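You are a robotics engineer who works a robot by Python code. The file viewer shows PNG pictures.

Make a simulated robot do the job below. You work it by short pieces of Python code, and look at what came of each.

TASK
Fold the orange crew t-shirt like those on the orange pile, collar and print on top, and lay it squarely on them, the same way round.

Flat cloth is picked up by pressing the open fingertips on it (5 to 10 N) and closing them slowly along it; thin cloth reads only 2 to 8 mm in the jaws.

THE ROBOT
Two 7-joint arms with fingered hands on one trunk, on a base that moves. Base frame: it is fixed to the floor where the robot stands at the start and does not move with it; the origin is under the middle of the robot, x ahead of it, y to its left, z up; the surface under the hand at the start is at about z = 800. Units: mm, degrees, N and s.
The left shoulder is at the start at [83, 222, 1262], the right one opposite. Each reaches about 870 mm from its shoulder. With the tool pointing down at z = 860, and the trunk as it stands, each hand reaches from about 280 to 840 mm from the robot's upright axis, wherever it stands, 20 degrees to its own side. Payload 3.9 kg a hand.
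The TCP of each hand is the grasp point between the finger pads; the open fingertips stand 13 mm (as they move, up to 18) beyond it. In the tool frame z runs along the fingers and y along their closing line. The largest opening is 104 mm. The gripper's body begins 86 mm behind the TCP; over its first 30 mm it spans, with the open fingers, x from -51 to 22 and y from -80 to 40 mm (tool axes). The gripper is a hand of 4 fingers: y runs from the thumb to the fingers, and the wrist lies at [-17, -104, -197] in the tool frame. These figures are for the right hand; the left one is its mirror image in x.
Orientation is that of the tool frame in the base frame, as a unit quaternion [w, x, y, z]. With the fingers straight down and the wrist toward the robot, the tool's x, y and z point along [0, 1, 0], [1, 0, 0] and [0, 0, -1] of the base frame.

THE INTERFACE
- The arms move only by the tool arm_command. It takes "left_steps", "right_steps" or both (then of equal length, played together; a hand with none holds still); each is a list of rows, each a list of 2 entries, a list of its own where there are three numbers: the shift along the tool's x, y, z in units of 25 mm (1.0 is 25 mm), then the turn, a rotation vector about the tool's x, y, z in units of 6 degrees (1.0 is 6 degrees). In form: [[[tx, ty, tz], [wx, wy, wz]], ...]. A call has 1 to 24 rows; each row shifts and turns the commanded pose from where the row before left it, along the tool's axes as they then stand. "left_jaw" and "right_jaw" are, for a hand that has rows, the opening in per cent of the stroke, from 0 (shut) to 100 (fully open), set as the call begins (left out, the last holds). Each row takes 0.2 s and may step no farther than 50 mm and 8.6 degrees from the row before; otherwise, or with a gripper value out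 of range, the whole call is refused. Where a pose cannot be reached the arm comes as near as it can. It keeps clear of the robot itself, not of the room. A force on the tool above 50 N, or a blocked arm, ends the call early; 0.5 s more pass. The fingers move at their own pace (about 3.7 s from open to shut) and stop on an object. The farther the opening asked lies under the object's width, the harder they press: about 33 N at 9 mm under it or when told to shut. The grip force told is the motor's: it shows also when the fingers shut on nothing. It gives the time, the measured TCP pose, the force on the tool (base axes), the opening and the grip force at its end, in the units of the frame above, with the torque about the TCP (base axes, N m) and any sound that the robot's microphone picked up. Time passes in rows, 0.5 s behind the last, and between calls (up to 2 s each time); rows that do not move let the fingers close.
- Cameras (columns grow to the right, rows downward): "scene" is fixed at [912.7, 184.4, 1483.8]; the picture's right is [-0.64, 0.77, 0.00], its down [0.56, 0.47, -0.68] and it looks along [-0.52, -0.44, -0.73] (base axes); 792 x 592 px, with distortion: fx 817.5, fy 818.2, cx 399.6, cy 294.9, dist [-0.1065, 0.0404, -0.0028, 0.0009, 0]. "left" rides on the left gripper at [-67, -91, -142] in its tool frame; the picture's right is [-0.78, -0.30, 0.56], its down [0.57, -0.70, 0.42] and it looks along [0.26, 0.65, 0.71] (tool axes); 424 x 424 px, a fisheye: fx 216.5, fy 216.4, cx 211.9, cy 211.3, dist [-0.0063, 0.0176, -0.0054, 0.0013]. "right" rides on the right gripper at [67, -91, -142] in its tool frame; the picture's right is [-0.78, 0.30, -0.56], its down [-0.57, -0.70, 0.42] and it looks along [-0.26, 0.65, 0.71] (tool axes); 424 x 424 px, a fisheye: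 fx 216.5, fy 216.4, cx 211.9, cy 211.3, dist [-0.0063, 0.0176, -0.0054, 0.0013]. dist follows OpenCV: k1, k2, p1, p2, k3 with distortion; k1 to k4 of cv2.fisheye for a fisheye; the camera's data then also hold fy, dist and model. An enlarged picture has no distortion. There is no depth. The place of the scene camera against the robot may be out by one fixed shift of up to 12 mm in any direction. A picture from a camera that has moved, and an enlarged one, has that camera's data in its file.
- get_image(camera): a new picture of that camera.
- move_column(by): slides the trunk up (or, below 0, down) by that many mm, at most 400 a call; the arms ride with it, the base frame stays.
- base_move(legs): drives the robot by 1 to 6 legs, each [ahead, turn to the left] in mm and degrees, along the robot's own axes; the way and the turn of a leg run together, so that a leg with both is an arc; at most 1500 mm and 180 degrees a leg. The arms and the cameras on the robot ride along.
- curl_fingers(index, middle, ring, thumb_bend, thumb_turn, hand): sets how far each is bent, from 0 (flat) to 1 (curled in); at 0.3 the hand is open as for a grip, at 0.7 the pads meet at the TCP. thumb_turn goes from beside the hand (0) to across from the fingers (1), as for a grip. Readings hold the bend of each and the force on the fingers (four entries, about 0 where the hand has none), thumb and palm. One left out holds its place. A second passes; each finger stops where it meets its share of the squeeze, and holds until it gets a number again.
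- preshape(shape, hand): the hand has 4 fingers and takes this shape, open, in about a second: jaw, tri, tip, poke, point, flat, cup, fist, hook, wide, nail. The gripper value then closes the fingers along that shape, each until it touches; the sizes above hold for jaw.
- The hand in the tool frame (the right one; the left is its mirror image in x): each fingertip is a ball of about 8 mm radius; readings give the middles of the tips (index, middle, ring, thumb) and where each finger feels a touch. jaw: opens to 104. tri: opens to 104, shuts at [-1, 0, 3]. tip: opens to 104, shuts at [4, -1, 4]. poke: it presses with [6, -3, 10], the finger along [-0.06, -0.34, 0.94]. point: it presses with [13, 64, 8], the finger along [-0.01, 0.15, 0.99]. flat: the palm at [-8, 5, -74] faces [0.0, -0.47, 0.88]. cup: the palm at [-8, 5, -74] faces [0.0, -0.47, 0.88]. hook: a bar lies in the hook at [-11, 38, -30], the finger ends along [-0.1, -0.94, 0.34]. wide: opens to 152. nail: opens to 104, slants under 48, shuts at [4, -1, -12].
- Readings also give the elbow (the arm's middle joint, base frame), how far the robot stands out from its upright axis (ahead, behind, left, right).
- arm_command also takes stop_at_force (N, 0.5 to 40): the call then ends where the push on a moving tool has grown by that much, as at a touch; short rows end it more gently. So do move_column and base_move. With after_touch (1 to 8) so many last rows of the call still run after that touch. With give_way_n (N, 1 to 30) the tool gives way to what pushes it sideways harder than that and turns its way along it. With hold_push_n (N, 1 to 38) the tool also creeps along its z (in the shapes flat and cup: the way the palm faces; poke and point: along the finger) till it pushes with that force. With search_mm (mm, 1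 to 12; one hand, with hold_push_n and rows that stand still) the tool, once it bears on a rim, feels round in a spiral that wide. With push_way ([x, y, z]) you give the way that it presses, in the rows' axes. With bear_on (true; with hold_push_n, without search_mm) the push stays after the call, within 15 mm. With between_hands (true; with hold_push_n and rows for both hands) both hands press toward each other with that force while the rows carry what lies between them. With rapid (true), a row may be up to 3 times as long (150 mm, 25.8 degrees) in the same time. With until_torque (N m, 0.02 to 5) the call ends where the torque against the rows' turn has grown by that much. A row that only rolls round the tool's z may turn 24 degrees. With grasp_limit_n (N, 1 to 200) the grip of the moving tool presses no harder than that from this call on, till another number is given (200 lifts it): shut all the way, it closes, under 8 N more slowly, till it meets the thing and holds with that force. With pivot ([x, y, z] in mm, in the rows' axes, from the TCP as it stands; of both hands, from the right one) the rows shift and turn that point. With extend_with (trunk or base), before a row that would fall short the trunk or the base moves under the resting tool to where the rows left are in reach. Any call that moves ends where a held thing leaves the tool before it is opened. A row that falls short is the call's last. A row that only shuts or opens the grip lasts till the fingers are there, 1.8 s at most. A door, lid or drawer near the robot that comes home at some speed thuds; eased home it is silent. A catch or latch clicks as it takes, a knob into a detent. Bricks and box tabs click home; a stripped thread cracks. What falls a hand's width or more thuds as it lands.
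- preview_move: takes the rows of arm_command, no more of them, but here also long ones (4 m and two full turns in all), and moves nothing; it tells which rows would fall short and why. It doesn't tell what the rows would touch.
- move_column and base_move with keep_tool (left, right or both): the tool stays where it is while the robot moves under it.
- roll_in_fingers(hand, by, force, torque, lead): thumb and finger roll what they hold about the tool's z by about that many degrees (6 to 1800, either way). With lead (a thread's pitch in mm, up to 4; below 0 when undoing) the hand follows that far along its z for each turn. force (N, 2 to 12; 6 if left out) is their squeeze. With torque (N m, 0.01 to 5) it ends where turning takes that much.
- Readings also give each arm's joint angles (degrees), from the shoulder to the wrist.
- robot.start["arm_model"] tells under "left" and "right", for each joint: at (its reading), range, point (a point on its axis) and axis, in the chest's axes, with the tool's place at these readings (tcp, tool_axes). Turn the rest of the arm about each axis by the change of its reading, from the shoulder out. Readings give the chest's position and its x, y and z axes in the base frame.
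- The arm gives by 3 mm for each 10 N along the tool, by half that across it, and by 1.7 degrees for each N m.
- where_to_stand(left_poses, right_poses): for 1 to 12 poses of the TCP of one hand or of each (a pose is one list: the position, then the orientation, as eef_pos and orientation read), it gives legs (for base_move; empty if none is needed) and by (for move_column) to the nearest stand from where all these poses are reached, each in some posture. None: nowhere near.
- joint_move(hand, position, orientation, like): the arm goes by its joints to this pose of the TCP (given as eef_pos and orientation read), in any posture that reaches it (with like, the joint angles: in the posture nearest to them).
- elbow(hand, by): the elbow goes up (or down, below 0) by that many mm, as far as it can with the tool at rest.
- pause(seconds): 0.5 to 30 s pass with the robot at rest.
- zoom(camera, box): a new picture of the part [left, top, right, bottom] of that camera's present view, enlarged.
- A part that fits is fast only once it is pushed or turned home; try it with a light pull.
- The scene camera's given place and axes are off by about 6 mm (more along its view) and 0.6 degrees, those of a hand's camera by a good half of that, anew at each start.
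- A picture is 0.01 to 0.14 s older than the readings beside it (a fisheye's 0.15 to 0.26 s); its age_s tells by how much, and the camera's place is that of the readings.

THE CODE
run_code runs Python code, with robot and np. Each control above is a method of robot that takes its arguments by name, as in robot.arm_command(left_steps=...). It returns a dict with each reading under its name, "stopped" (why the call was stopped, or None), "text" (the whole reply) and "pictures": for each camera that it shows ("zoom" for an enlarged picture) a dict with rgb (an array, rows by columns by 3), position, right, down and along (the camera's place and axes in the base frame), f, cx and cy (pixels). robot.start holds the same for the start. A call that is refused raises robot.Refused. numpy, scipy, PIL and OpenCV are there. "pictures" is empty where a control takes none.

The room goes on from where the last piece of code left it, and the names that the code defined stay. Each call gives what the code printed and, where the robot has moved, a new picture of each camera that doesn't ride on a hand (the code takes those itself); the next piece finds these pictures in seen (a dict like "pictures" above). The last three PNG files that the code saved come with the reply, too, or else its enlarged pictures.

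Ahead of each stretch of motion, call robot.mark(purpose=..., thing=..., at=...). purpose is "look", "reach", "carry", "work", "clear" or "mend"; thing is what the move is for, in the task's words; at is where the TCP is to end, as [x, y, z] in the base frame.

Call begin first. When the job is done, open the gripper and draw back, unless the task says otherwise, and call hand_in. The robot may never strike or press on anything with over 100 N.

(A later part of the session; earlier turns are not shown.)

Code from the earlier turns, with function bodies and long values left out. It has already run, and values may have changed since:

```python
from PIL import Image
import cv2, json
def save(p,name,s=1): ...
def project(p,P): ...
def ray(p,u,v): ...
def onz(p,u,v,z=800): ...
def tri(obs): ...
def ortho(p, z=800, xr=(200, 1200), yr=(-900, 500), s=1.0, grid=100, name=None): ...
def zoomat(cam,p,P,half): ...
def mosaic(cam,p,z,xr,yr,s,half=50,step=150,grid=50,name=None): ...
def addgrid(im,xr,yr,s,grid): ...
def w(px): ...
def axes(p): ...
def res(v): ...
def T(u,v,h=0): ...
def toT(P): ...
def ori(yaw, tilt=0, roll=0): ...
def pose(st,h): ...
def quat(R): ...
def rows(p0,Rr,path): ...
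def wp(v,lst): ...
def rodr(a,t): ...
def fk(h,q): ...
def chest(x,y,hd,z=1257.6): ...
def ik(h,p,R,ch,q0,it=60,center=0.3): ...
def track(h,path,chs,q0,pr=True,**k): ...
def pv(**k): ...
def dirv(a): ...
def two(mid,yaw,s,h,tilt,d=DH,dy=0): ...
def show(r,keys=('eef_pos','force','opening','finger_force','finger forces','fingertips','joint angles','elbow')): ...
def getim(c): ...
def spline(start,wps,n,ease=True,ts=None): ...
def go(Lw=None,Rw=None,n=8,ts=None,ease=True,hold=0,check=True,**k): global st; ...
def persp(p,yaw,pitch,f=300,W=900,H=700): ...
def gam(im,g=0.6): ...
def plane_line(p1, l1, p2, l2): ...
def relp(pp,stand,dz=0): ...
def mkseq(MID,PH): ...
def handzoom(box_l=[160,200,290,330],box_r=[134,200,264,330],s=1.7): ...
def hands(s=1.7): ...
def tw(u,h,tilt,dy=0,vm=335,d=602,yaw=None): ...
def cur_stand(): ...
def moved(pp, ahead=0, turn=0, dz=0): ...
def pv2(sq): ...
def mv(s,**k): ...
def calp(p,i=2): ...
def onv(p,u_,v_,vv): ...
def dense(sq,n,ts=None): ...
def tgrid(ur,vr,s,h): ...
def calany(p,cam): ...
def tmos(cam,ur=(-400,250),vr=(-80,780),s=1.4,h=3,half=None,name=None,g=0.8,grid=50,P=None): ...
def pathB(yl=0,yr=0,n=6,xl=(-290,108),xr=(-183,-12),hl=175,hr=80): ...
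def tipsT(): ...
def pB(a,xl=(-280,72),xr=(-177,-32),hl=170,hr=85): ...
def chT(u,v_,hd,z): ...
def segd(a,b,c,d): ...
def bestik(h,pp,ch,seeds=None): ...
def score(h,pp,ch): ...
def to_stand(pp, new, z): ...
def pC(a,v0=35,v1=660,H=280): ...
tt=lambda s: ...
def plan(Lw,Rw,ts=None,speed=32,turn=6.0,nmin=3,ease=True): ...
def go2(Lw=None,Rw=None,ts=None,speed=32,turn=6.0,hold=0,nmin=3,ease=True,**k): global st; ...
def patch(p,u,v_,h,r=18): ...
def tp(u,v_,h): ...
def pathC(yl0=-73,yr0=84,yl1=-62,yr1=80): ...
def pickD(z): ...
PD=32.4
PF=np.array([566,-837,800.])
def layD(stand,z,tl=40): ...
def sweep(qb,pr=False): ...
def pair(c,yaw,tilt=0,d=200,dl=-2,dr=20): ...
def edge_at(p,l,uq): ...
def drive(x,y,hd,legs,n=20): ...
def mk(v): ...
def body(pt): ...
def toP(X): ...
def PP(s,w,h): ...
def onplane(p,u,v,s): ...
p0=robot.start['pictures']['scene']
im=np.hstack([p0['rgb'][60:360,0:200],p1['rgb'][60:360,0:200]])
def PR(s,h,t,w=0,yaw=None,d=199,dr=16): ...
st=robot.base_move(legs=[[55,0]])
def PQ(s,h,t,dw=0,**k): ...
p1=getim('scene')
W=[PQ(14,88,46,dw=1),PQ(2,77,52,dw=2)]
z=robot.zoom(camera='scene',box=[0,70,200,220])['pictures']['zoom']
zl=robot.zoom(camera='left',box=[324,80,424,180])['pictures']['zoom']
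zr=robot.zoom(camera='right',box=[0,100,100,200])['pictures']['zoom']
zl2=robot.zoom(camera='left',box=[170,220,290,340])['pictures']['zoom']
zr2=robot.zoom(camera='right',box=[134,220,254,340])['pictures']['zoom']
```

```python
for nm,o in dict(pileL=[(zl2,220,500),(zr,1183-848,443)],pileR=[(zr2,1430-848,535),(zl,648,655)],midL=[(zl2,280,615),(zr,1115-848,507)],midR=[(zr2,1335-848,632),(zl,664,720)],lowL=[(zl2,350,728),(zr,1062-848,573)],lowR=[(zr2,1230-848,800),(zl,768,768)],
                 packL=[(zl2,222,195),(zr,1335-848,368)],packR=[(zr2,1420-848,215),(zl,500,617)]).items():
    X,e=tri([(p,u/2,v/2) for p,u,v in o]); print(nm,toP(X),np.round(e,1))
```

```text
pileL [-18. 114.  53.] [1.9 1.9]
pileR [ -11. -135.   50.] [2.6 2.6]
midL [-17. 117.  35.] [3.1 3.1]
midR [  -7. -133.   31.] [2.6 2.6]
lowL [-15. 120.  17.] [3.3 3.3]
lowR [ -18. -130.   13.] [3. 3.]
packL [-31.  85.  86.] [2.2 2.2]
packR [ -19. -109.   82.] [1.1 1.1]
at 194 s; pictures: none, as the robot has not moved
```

```python
robot.mark(purpose="clear", thing="folded orange t-shirt", at=PP(-75,-10,260).round().tolist())
W=[PQ(1,84,52,dw=2),PQ(-1,87,52,dw=2),PQ(-4,90,52,dw=2),PQ(-9,92,52,dw=2),PQ(-16,93,52,dw=2),PQ(-26,93,52,dw=2),PQ(-39,94,52,dw=2),PQ(-54,98,51,dw=2),PQ(-70,108,48,dw=2),PQ(-83,126,43,dw=2),PQ(-90,150,37,dw=2),PQ(-92,178,30,dw=2),PQ(-90,205,23,dw=2),PQ(-85,230,16,dw=2),PQ(-79,250,11,dw=2),PQ(-75,260,8,dw=2)]
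A=dict(left_steps=rows(*pose(st,'left'),[x[0] for x in W]),right_steps=rows(*pose(st,'right'),[x[1] for x in W]))
t=pv(**A); print(t)
if t==['every row is in reach']:
    st=robot.arm_command(**A,left_jaw=35,right_jaw=35)
    print(st['stopped'],st['left_force'],st['right_force'],st['left_opening'],st['right_opening'],toP(pose(st,'left')[0]),toP(pose(st,'right')[0]),[l for l in st['text'].split('\n') if 'leant' in l or 'sound' in l or 'short' in l])
    a,b=hands()
    z=robot.zoom(camera='scene',box=[0,70,260,330])['pictures']['zoom']
    Image.fromarray(gam(z['rgb'],0.8)).resize((1584,1176),Image.LANCZOS).save('z.png')
```

```text
['every row is in reach']
None [-0.1, 0.0, -0.1] [-0.6, 0.4, 0.5] 36.4 37.8 [-72.  89. 256.] [ -74. -109.  259.] []
at 199 s; pictures: scene, h.png, z.png
```

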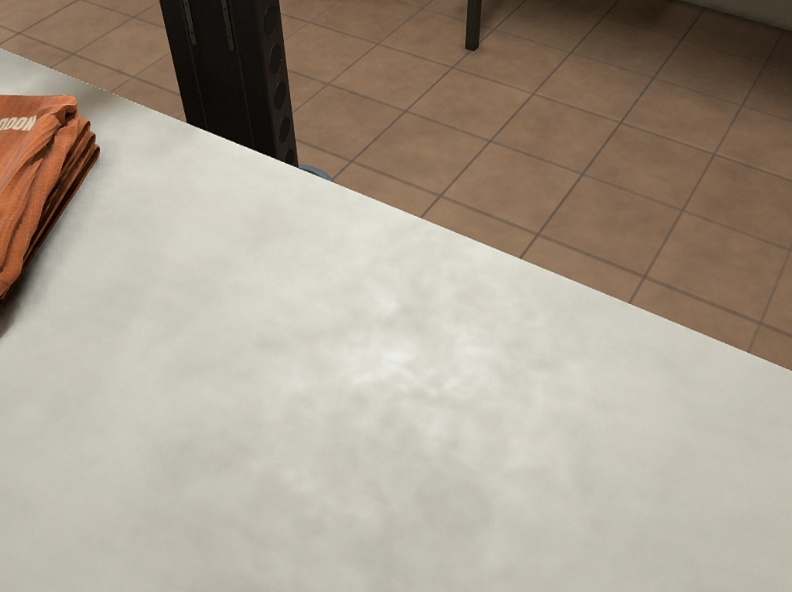

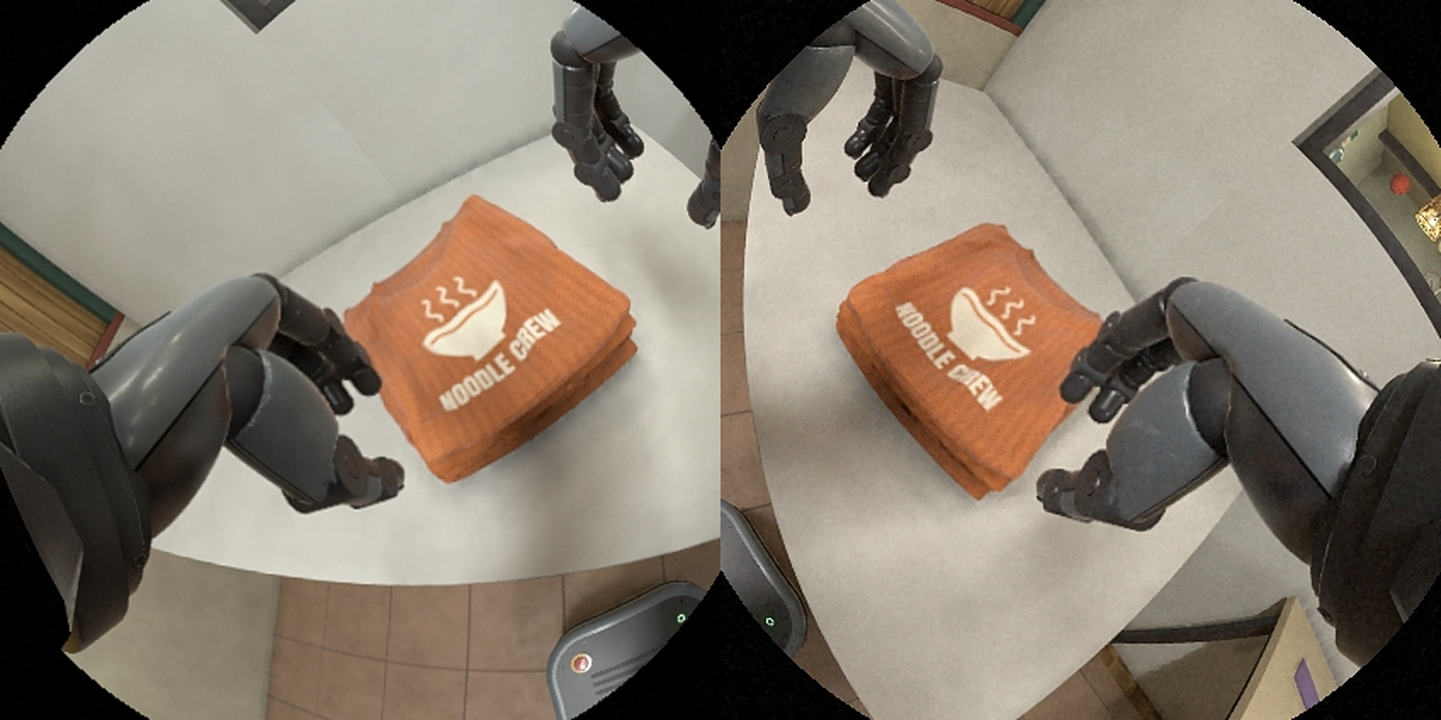

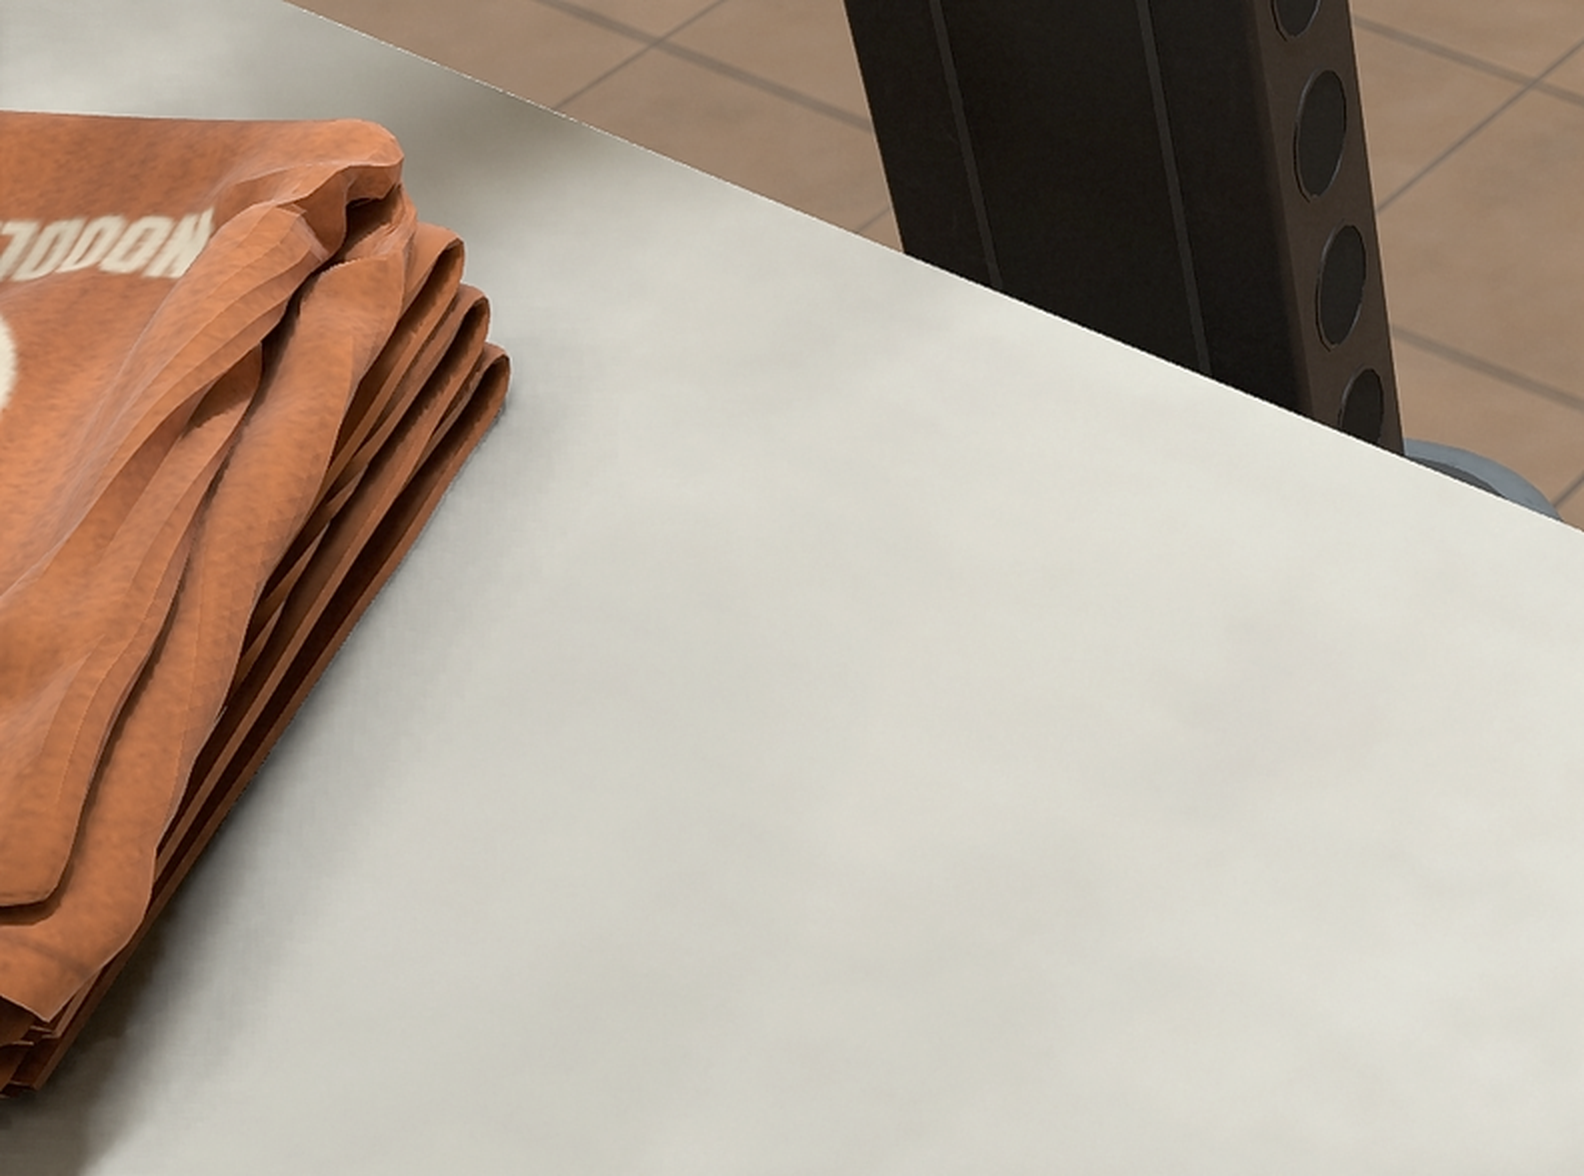

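```python
zl=robot.zoom(camera='left',box=[195,105,385,295])['pictures']['zoom']; zr=robot.zoom(camera='right',box=[55,115,245,305])['pictures']['zoom']
Image.fromarray(gam(np.hstack([zl['rgb'],zr['rgb']]),0.9)).resize((1900,950),Image.LANCZOS).save('hz.png')
def pview(ps,h,s=2.0,sr=(-60,400),wr=(-200,190)):
    ss=np.arange(sr[1],sr[0],-1/s); ws=np.arange(wr[1],wr[0],-1/s); Wm,Sm=np.meshgrid(ws,ss)
    P=PF+Sm[...,None]*dirv(PD)+Wm[...,None]*dirv(PD+90)+np.array([0,0,h])
    out=np.zeros(Sm.shape+(3,),np.uint8); best=np.full(Sm.shape,1e9)
    for q in ps:
        w=project(q,P).astype(np.float32); h2,w2=q['rgb'].shape[:2]
        d=np.maximum(abs(w[...,0]/w2-.5),abs(w[...,1]/h2-.5)); m=(d<0.498)&(d<best)
        im=cv2.remap(np.ascontiguousarray(q['rgb']),w[...,0],w[...,1],cv2.INTER_LINEAR); out[m]=im[m]; best[m]=d[m]
    px=lambda s_,w_:(int((wr[1]-w_)*s),int((sr[1]-s_)*s))
    ol=[(-14,124),(316,123),(343,62),(331,-8),(341,-79),(313,-136),(-14,-137)]
    cv2.polylines(out,[np.array([px(*o) for o in ol])],True,(0,255,255),1,cv2.LINE_AA)
    for s_ in range(-50,400,50): cv2.putText(out,str(s_),(2,px(s_,0)[1]),0,0.4,(0,0,255),1)
    for w_ in range(-150,200,50): cv2.putText(out,str(w_),(px(0,w_)[0]-8,12),0,0.4,(0,0,255),1)
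    return out
def tiles(cam,box,n=2):
    l,t,r,b_=box; w=(r-l)/n; o=[]
    for i in range(n):
        for j in range(n):
            o.append(robot.zoom(camera=cam,box=[int(max(0,l+i*w-8)),int(max(0,t+j*w-8)),int(min(424,l+(i+1)*w+8)),int(min(424,t+(j+1)*w+8))])['pictures']['zoom'])
    return o
TL=tiles('left',[190,100,390,300]); TR=tiles('right',[55,110,255,310])
Image.fromarray(np.hstack([pview(TL,72),pview(TR,72)])).save('a.png')
```

```text
at 199 s; pictures: hz.png, a.png
```

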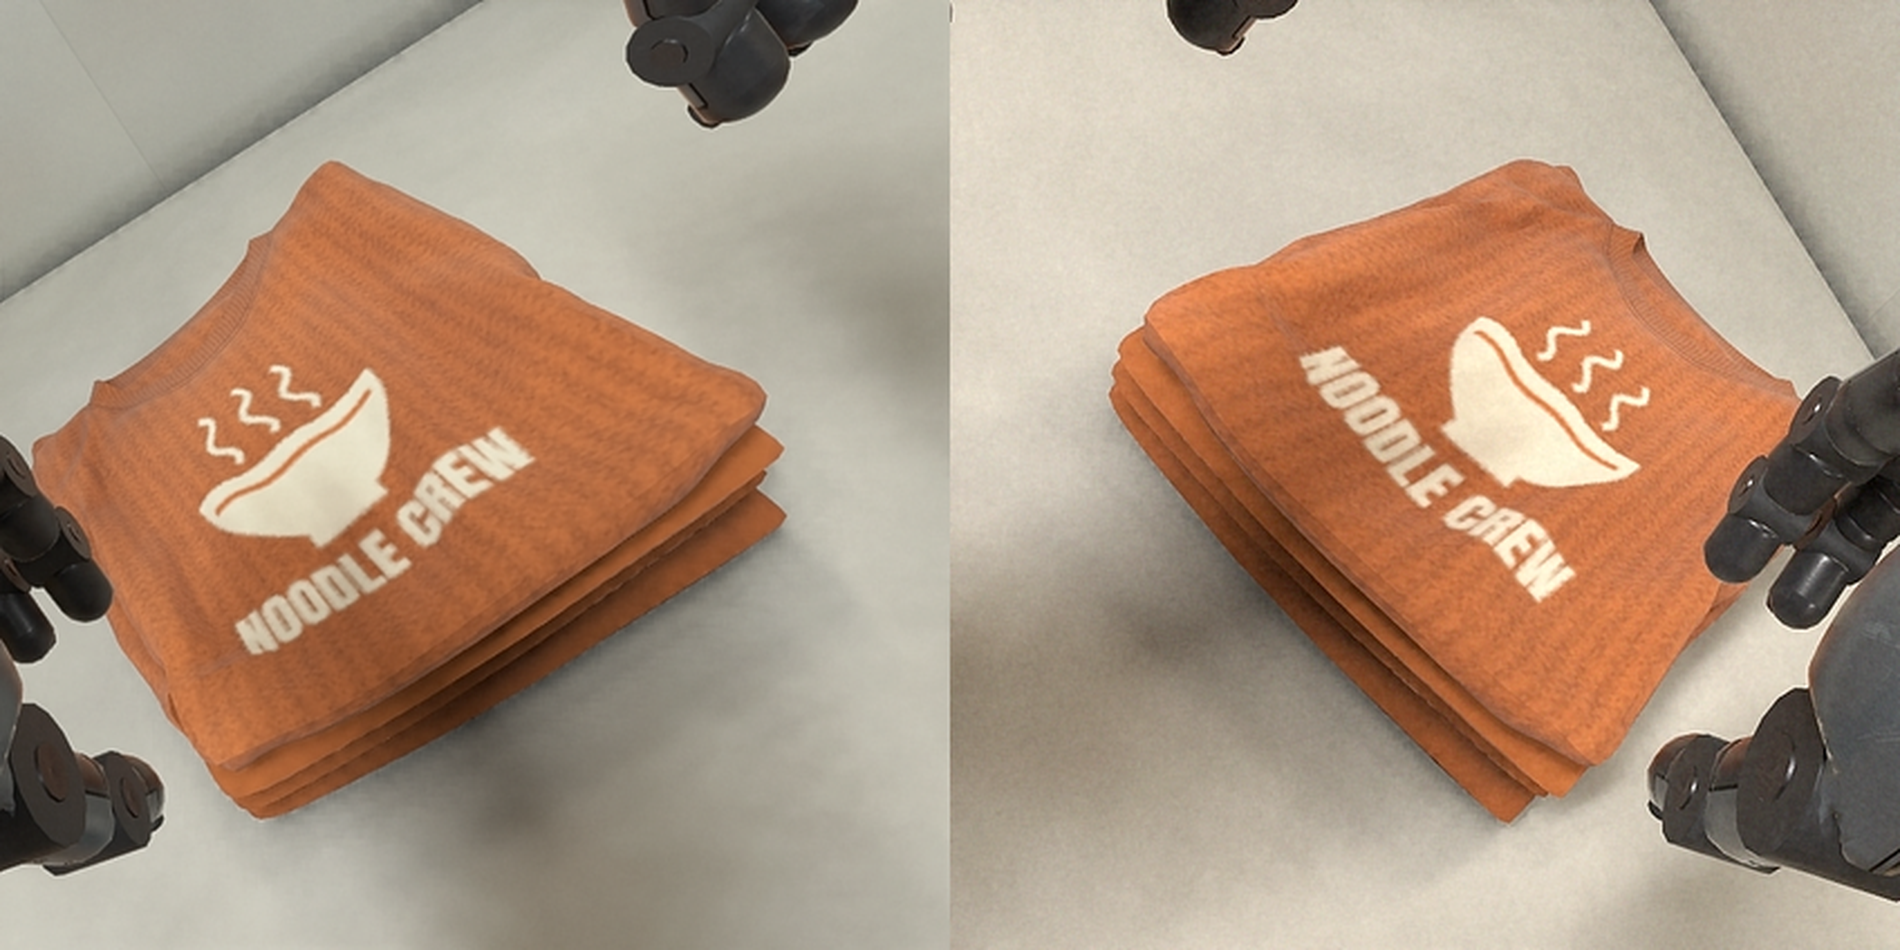

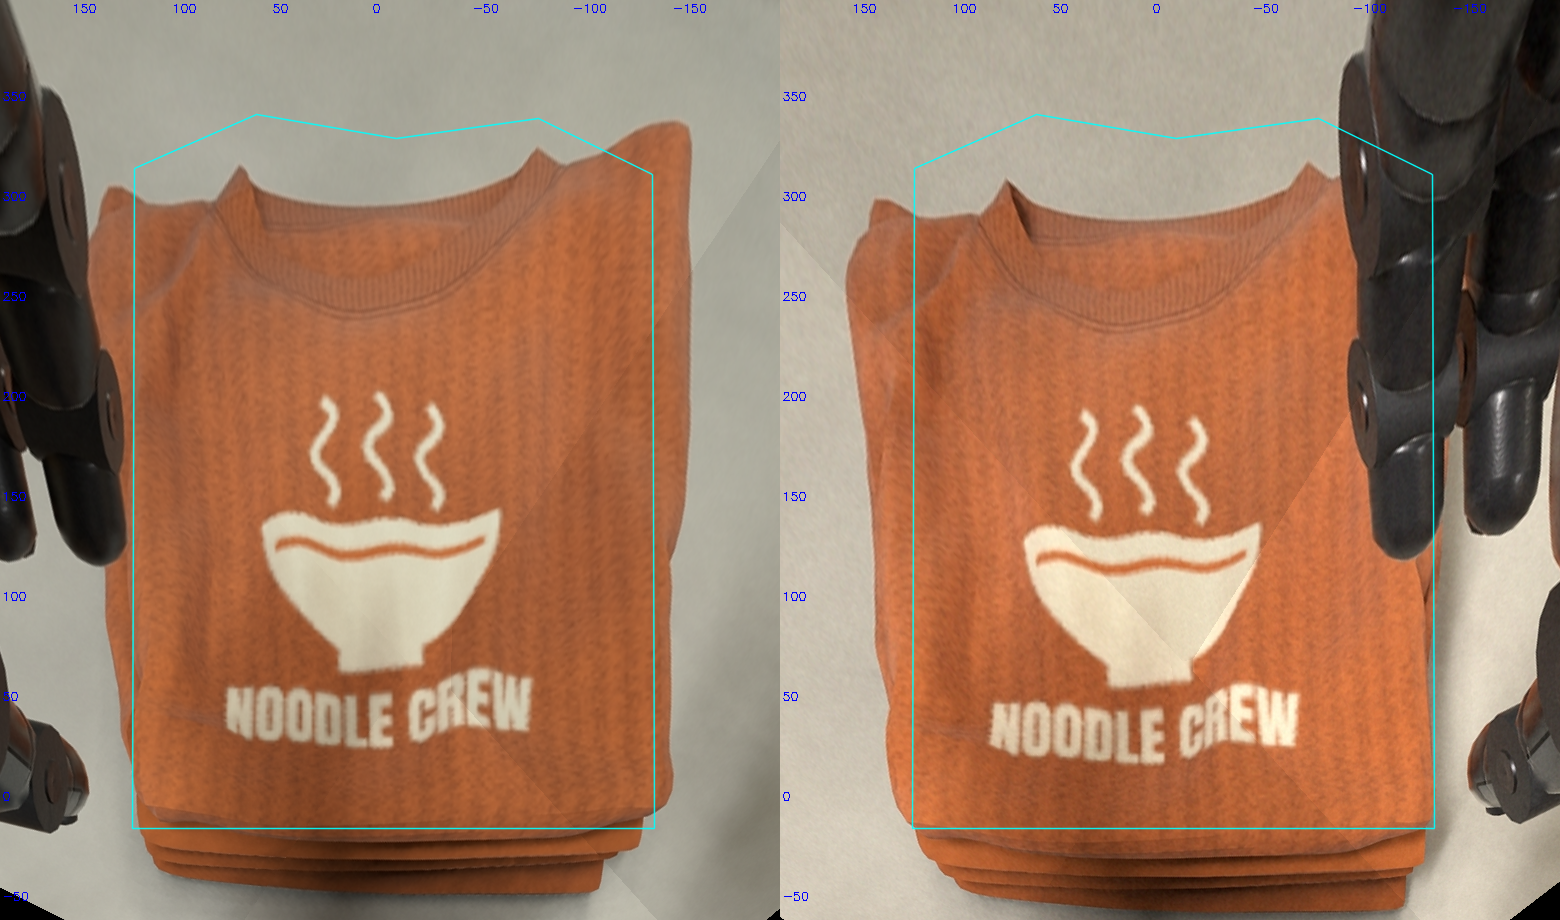

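```python
def pv_raw(ps,h,s=1.5,sr=(-40,360),wr=(-180,170),ds=0,dw=0):
    ss=np.arange(sr[1],sr[0],-1/s); ws=np.arange(wr[1],wr[0],-1/s); Wm,Sm=np.meshgrid(ws,ss)
    P=PF+(Sm[...,None]+ds)*dirv(PD)+(Wm[...,None]+dw)*dirv(PD+90)+np.array([0,0,h])
    out=np.zeros(Sm.shape,np.float32); best=np.full(Sm.shape,1e9)
    for q in ps:
        w=project(q,P).astype(np.float32); h2,w2=q['rgb'].shape[:2]
        d=np.maximum(abs(w[...,0]/w2-.5),abs(w[...,1]/h2-.5)); m=(d<0.498)&(d<best)
        g=np.log(q['rgb'].astype(np.float32).sum(-1)+10); g=cv2.GaussianBlur(g,(0,0),1.0)-cv2.GaussianBlur(g,(0,0),6); g=np.tanh(g/0.03)
        im=cv2.remap(g,w[...,0],w[...,1],cv2.INTER_LINEAR); out[m]=im[m]; best[m]=d[m]
    return out
for nm,o in dict(lowR=[(zl,785,517),(zr,1510-950,822)],lowL=[(zl,262,818),(zr,1112-950,403)],topR=[(zl,783,450),(zr,1562-950,797)],
    N=[(zl,253,653),(zr,1305-950,378)],Wl=[(zl,533,460),(zr,1543-950,600)],bowlR=[(zl,370,369),(zr,1640-950,467)],bowlL=[(zl,203,510),(zr,1478-950,317)],foot=[(zl,320,548),(zr,1443-950,428)],
    steam=[(zl,240,390),(zr,1617-950,352)],tipL=[(zl,97,380),(zr,1643-950,233)],cornerR=[(zl,765,403),(zr,1600-950,765)],cornerL=[(zl,222,765),(zr,1147-950,318)]).items():
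    k=424/950; X,e=tri([(p,u*k,v*k) for p,u,v in o]); print(nm,toP(X),np.round(e,1))
hs=np.arange(50,135,2.5); best=None
Ls=[pv_raw(TL,h) for h in hs]
for ds in (-10,-8,-6,-4):
    sc=[]
    for h,Lg in zip(hs,Ls):
        Rg=pv_raw(TR,h,ds=ds); f=lambda x:cv2.GaussianBlur(x,(0,0),12)
        sc.append(f(Lg*Rg)/np.sqrt(f(Lg*Lg)*f(Rg*Rg)+1e-6))
    sc=np.array(sc); m=sc.max(0)[100:520,80:430].mean(); print(ds,m)
    if best is None or m>best[0]: best=(m,ds,sc)
sc=best[2]; Hm=hs[sc.argmax(0)]; Cm=sc.max(0)
print('w:  ',list(range(130,-150,-20)))
for s_ in range(320,-20,-20):
    print('%4d'%s_,' '.join(('%4d'%Hm[int((360-s_)*1.5),int((170-w_)*1.5)] if Cm[int((360-s_)*1.5),int((170-w_)*1.5)]>0.35 else '   .') for w_ in range(130,-150,-20)))
```

```text
lowR [ -24. -130.   19.] [3. 3.]
lowL [-18. 122.  26.] [4.6 4.6]
topR [ -19. -135.   56.] [2.8 2.8]
N [27. 75. 76.] [5.4 5.4]
Wl [ 23. -69.  85.] [2. 2.]
bowlR [112. -53.  99.] [1.8 1.8]
bowlL [ 97.  54. 106.] [2.5 2.5]
foot [50. 21. 86.] [2.3 2.3]
steam [146.   1. 113.] [1.7 1.7]
tipL [275.  65.  96.] [1.3 1.3]
cornerR [ -12. -135.   81.] [1.9 1.9]
cornerL [-26. 106. 104.] [3.1 3.1]
-10 0.625916
-8 0.7621572
-6 0.7007882
-4 0.5708366
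w:   [130, 110, 90, 70, 50, 30, 10, -10, -30, -50, -70, -90, -110, -130]
 320   72   70   75   80   67   62   65   67   70   75   82  125    .  130
 300   82   80   85   87   82   77   77   80   80   85   87  132   67    .
 280   92   90   92   92   90   92   90   90   90   90   92   57    .    .
 260  100  110  102   95  115  107  102  100   97   97  100   62    .    .
 240   70  100  102   97   90  120  115  115  110  100  102   62    .    .
 220   77  102  102  100   97   95  127  125   97  100  100   62    .    .
 200   90  107  102  102  102  100  100  100  100   97   97   97   52    .
 180   72   62  100  102  102  100  102  100   97   97   97   97   57   55
 160    .  132   97  100  102  102  102  100   95   97   97   60   60    .
 140   62   65   97   97  102  100  100   97   95   97   95   60    .  102
 120    .    .  102   95  100   97  100   97   95  100   95   55   97  105
 100    .    .  105   95   97   95  100   95  100  100   95   95   65  112
  80   90    .  107   95   97   95  105  105   97  100   92   95   57   77
  60   87    .  112   92   92   92   87   90   92   97   92   97   55   75
  40   90    .  112   92   92   87   85   85   95   95   92   95  102   50
  20   95    .  105   92   90   87   85   87   95   95   92   95   97   55
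   0  100  102  105  100   95   92   90   92   95   95   95   95   97   95
at 199 s; pictures: none, as the robot has not moved
```

```python
z=robot.zoom(camera='scene',box=[0,85,130,185])['pictures']['zoom']
z2=robot.zoom(camera='scene',box=[0,170,130,320])['pictures']['zoom']
Image.fromarray(gam(np.vstack([z['rgb'],z2['rgb'][:,:]]),0.8)).resize((1030,1529),Image.LANCZOS).save('z.png')
q1=robot.zoom(camera='left',box=[255,105,345,195])['pictures']['zoom']; q2=robot.zoom(camera='right',box=[60,115,190,245])['pictures']['zoom']
Image.fromarray(gam(np.hstack([q1['rgb'],q2['rgb']]),0.9)).resize((1900,950),Image.LANCZOS).save('hz.png')
```

```text
at 199 s; pictures: z.png, hz.png
```

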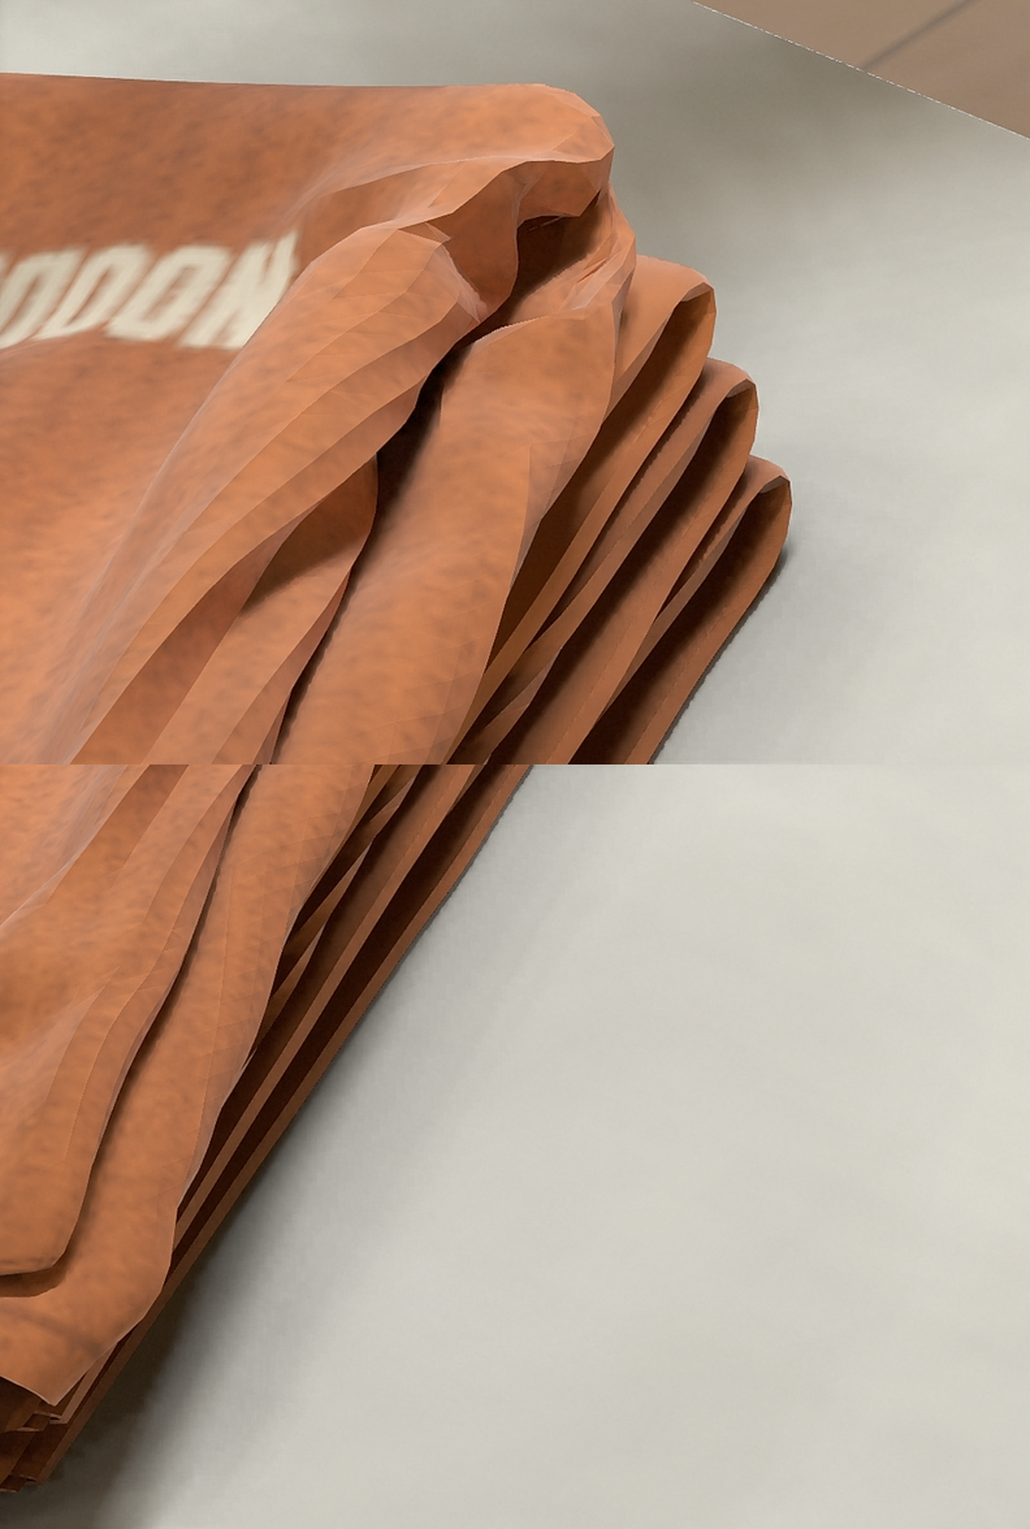

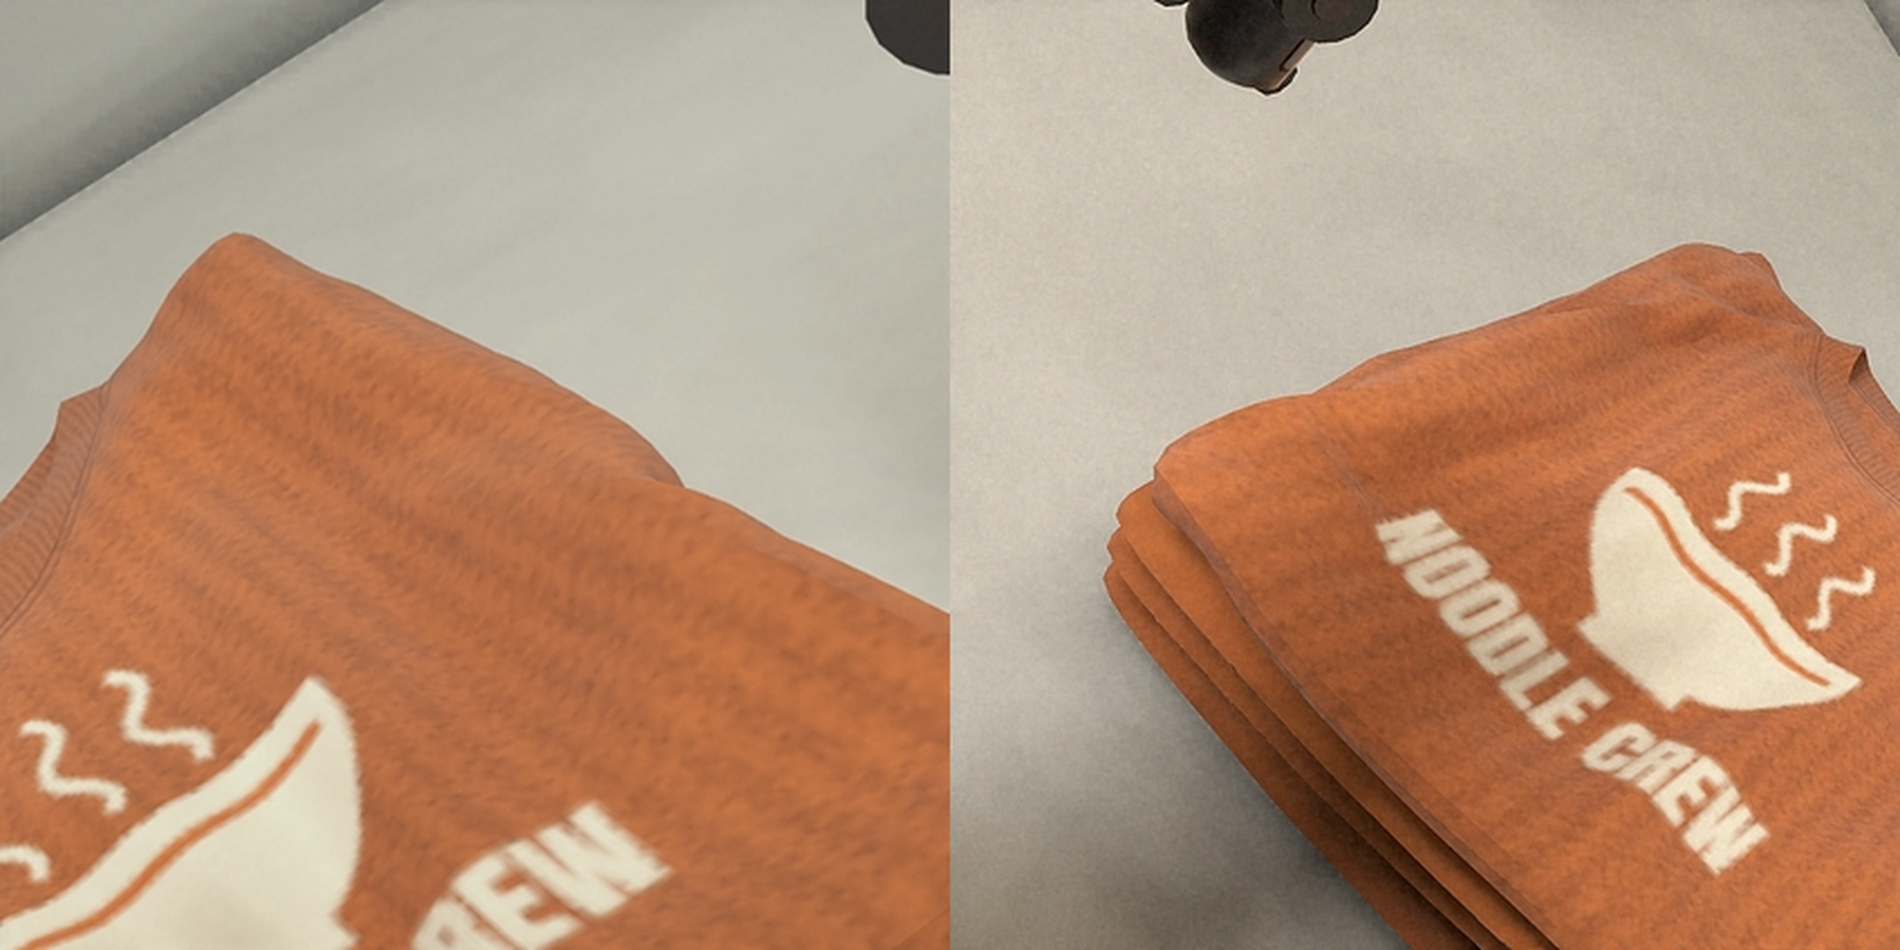

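```python
robot.mark(purpose="clear", thing="folded orange t-shirt", at=PP(-115,-10,320).round().tolist())
w1=PQ(-115,320,3,d=270,dr=12)
go2([w1[0]],[w1[1]],nmin=11,left_jaw=100,right_jaw=100)
print(st['left_opening'],st['right_opening'],st['left_force'],st['right_force'],toP(pose(st,'left')[0]),toP(pose(st,'right')[0]))
a,b=hands()
def pbox(p):
    uv=project(p,np.array([PP(s_,w_,h_) for s_ in (-40,370) for w_ in (-175,165) for h_ in (10,80)]))
    c=(uv.min(0)+uv.max(0))/2; r=(uv.max(0)-uv.min(0)).max()/2
    return [c[0]-r,c[1]-r,c[0]+r,c[1]+r]
TL=tiles('left',pbox(a)); TR=tiles('right',pbox(b))
Image.fromarray(np.hstack([pview(TL,72),pview(TR,72)])).save('a.png')
p1=getim('scene')
im=np.hstack([p0['rgb'][60:360,0:200],p1['rgb'][60:360,0:200]])
Image.fromarray(gam(im,0.8)).resize((1200,900),Image.LANCZOS).save('cmp.png')
```

```text
["left hand would fall short: row 5, 6, 7, 8, 9, 10 (row 5: the arm would meet the robot's body; short by 7.0 mm and 0.0 degrees; another posture of the arm reaches the last pose; with extend_with the robot looks for a place from which the rows are in reach)", 'right hand would fall short: row 8, 9, 10 (row 8: joint 4, 6, 7 at its end (1 is at the shoulder); short by 6.0 mm and 1.0 degrees; another posture of the arm reaches the last pose; with extend_with the robot looks for a place from which the rows are in reach)']
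Traceback (most recent call last):
  File "code109", line 3, in <module>
    go2([w1[0]],[w1[1]],nmin=11,left_jaw=100,right_jaw=100)
    ~~~^^^^^^^^^^^^^^^^^^^^^^^^^^^^^^^^^^^^^^^^^^^^^^^^^^^^
  File "code53", line 24, in go2
    if t!=['every row is in reach']: print(t); raise RuntimeError('short')
                                               ^^^^^^^^^^^^^^^^^^^^^^^^^^^
RuntimeError: short
at 199 s; pictures: scene
```

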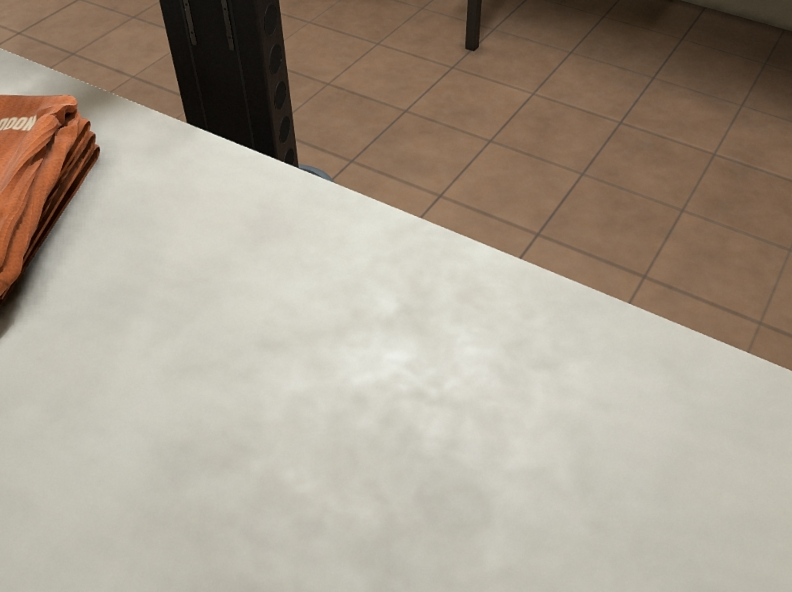

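```python
ok=None
for cand in [(-70,320,10,340,16),(-60,320,12,340,16),(-50,320,14,340,16),(-60,300,12,320,16)]:
    w1=PQ(cand[0],cand[1],cand[2],d=cand[3],dr=cand[4])
    t=pv(**plan([w1[0]],[w1[1]],nmin=11)); print(cand,t)
    if t==['every row is in reach']: ok=cand; break
if ok:
    robot.mark(purpose="clear", thing="folded orange t-shirt", at=w1[1][0].round().tolist())
    go2([w1[0]],[w1[1]],nmin=11,left_jaw=100,right_jaw=100)
    print(st['left_opening'],st['right_opening'],st['left_force'],st['right_force'],toP(pose(st,'left')[0]),toP(pose(st,'right')[0]))
    a,b=hands()
    def pbox(p):
        uv=project(p,np.array([PP(s_,w_,h_) for s_ in (-40,370) for w_ in (-175,165) for h_ in (10,80)]))
        c=(uv.min(0)+uv.max(0))/2; r=(uv.max(0)-uv.min(0)).max()/2
        return [c[0]-r,c[1]-r,c[0]+r,c[1]+r]
    TL=tiles('left',pbox(a)); TR=tiles('right',pbox(b))
    Image.fromarray(np.hstack([pview(TL,72),pview(TR,72)])).save('a.png')
    p1=getim('scene')
    im=np.hstack([p0['rgb'][60:360,0:200],p1['rgb'][60:360,0:200]])
    Image.fromarray(gam(im,0.8)).resize((1200,900),Image.LANCZOS).save('cmp.png')
```

```text
(-70, 320, 10, 340, 16) ["left hand would fall short: row 10 (row 10: the arm would meet the robot's body; short by 9.0 mm and 0.0 degrees; the last pose is in reach with the trunk moved by -50.0 mm; with extend_with the robot looks for a place from which the rows are in reach)"]
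(-60, 320, 12, 340, 16) ["left hand would fall short: row 10 (row 10: the arm would meet the robot's body; short by 6.0 mm and 0.0 degrees; the last pose is in reach with the trunk moved by -50.0 mm; with extend_with the robot looks for a place from which the rows are in reach)"]
(-50, 320, 14, 340, 16) ['every row is in reach']
rows 11 stopped None []
103.6 96.3 [-0.1, 0.0, -0.4] [-0.2, 0.4, 0.1] [-48. 159. 320.] [ -52. -183.  320.]
at 204 s; pictures: scene, h.png, a.png, cmp.png
```

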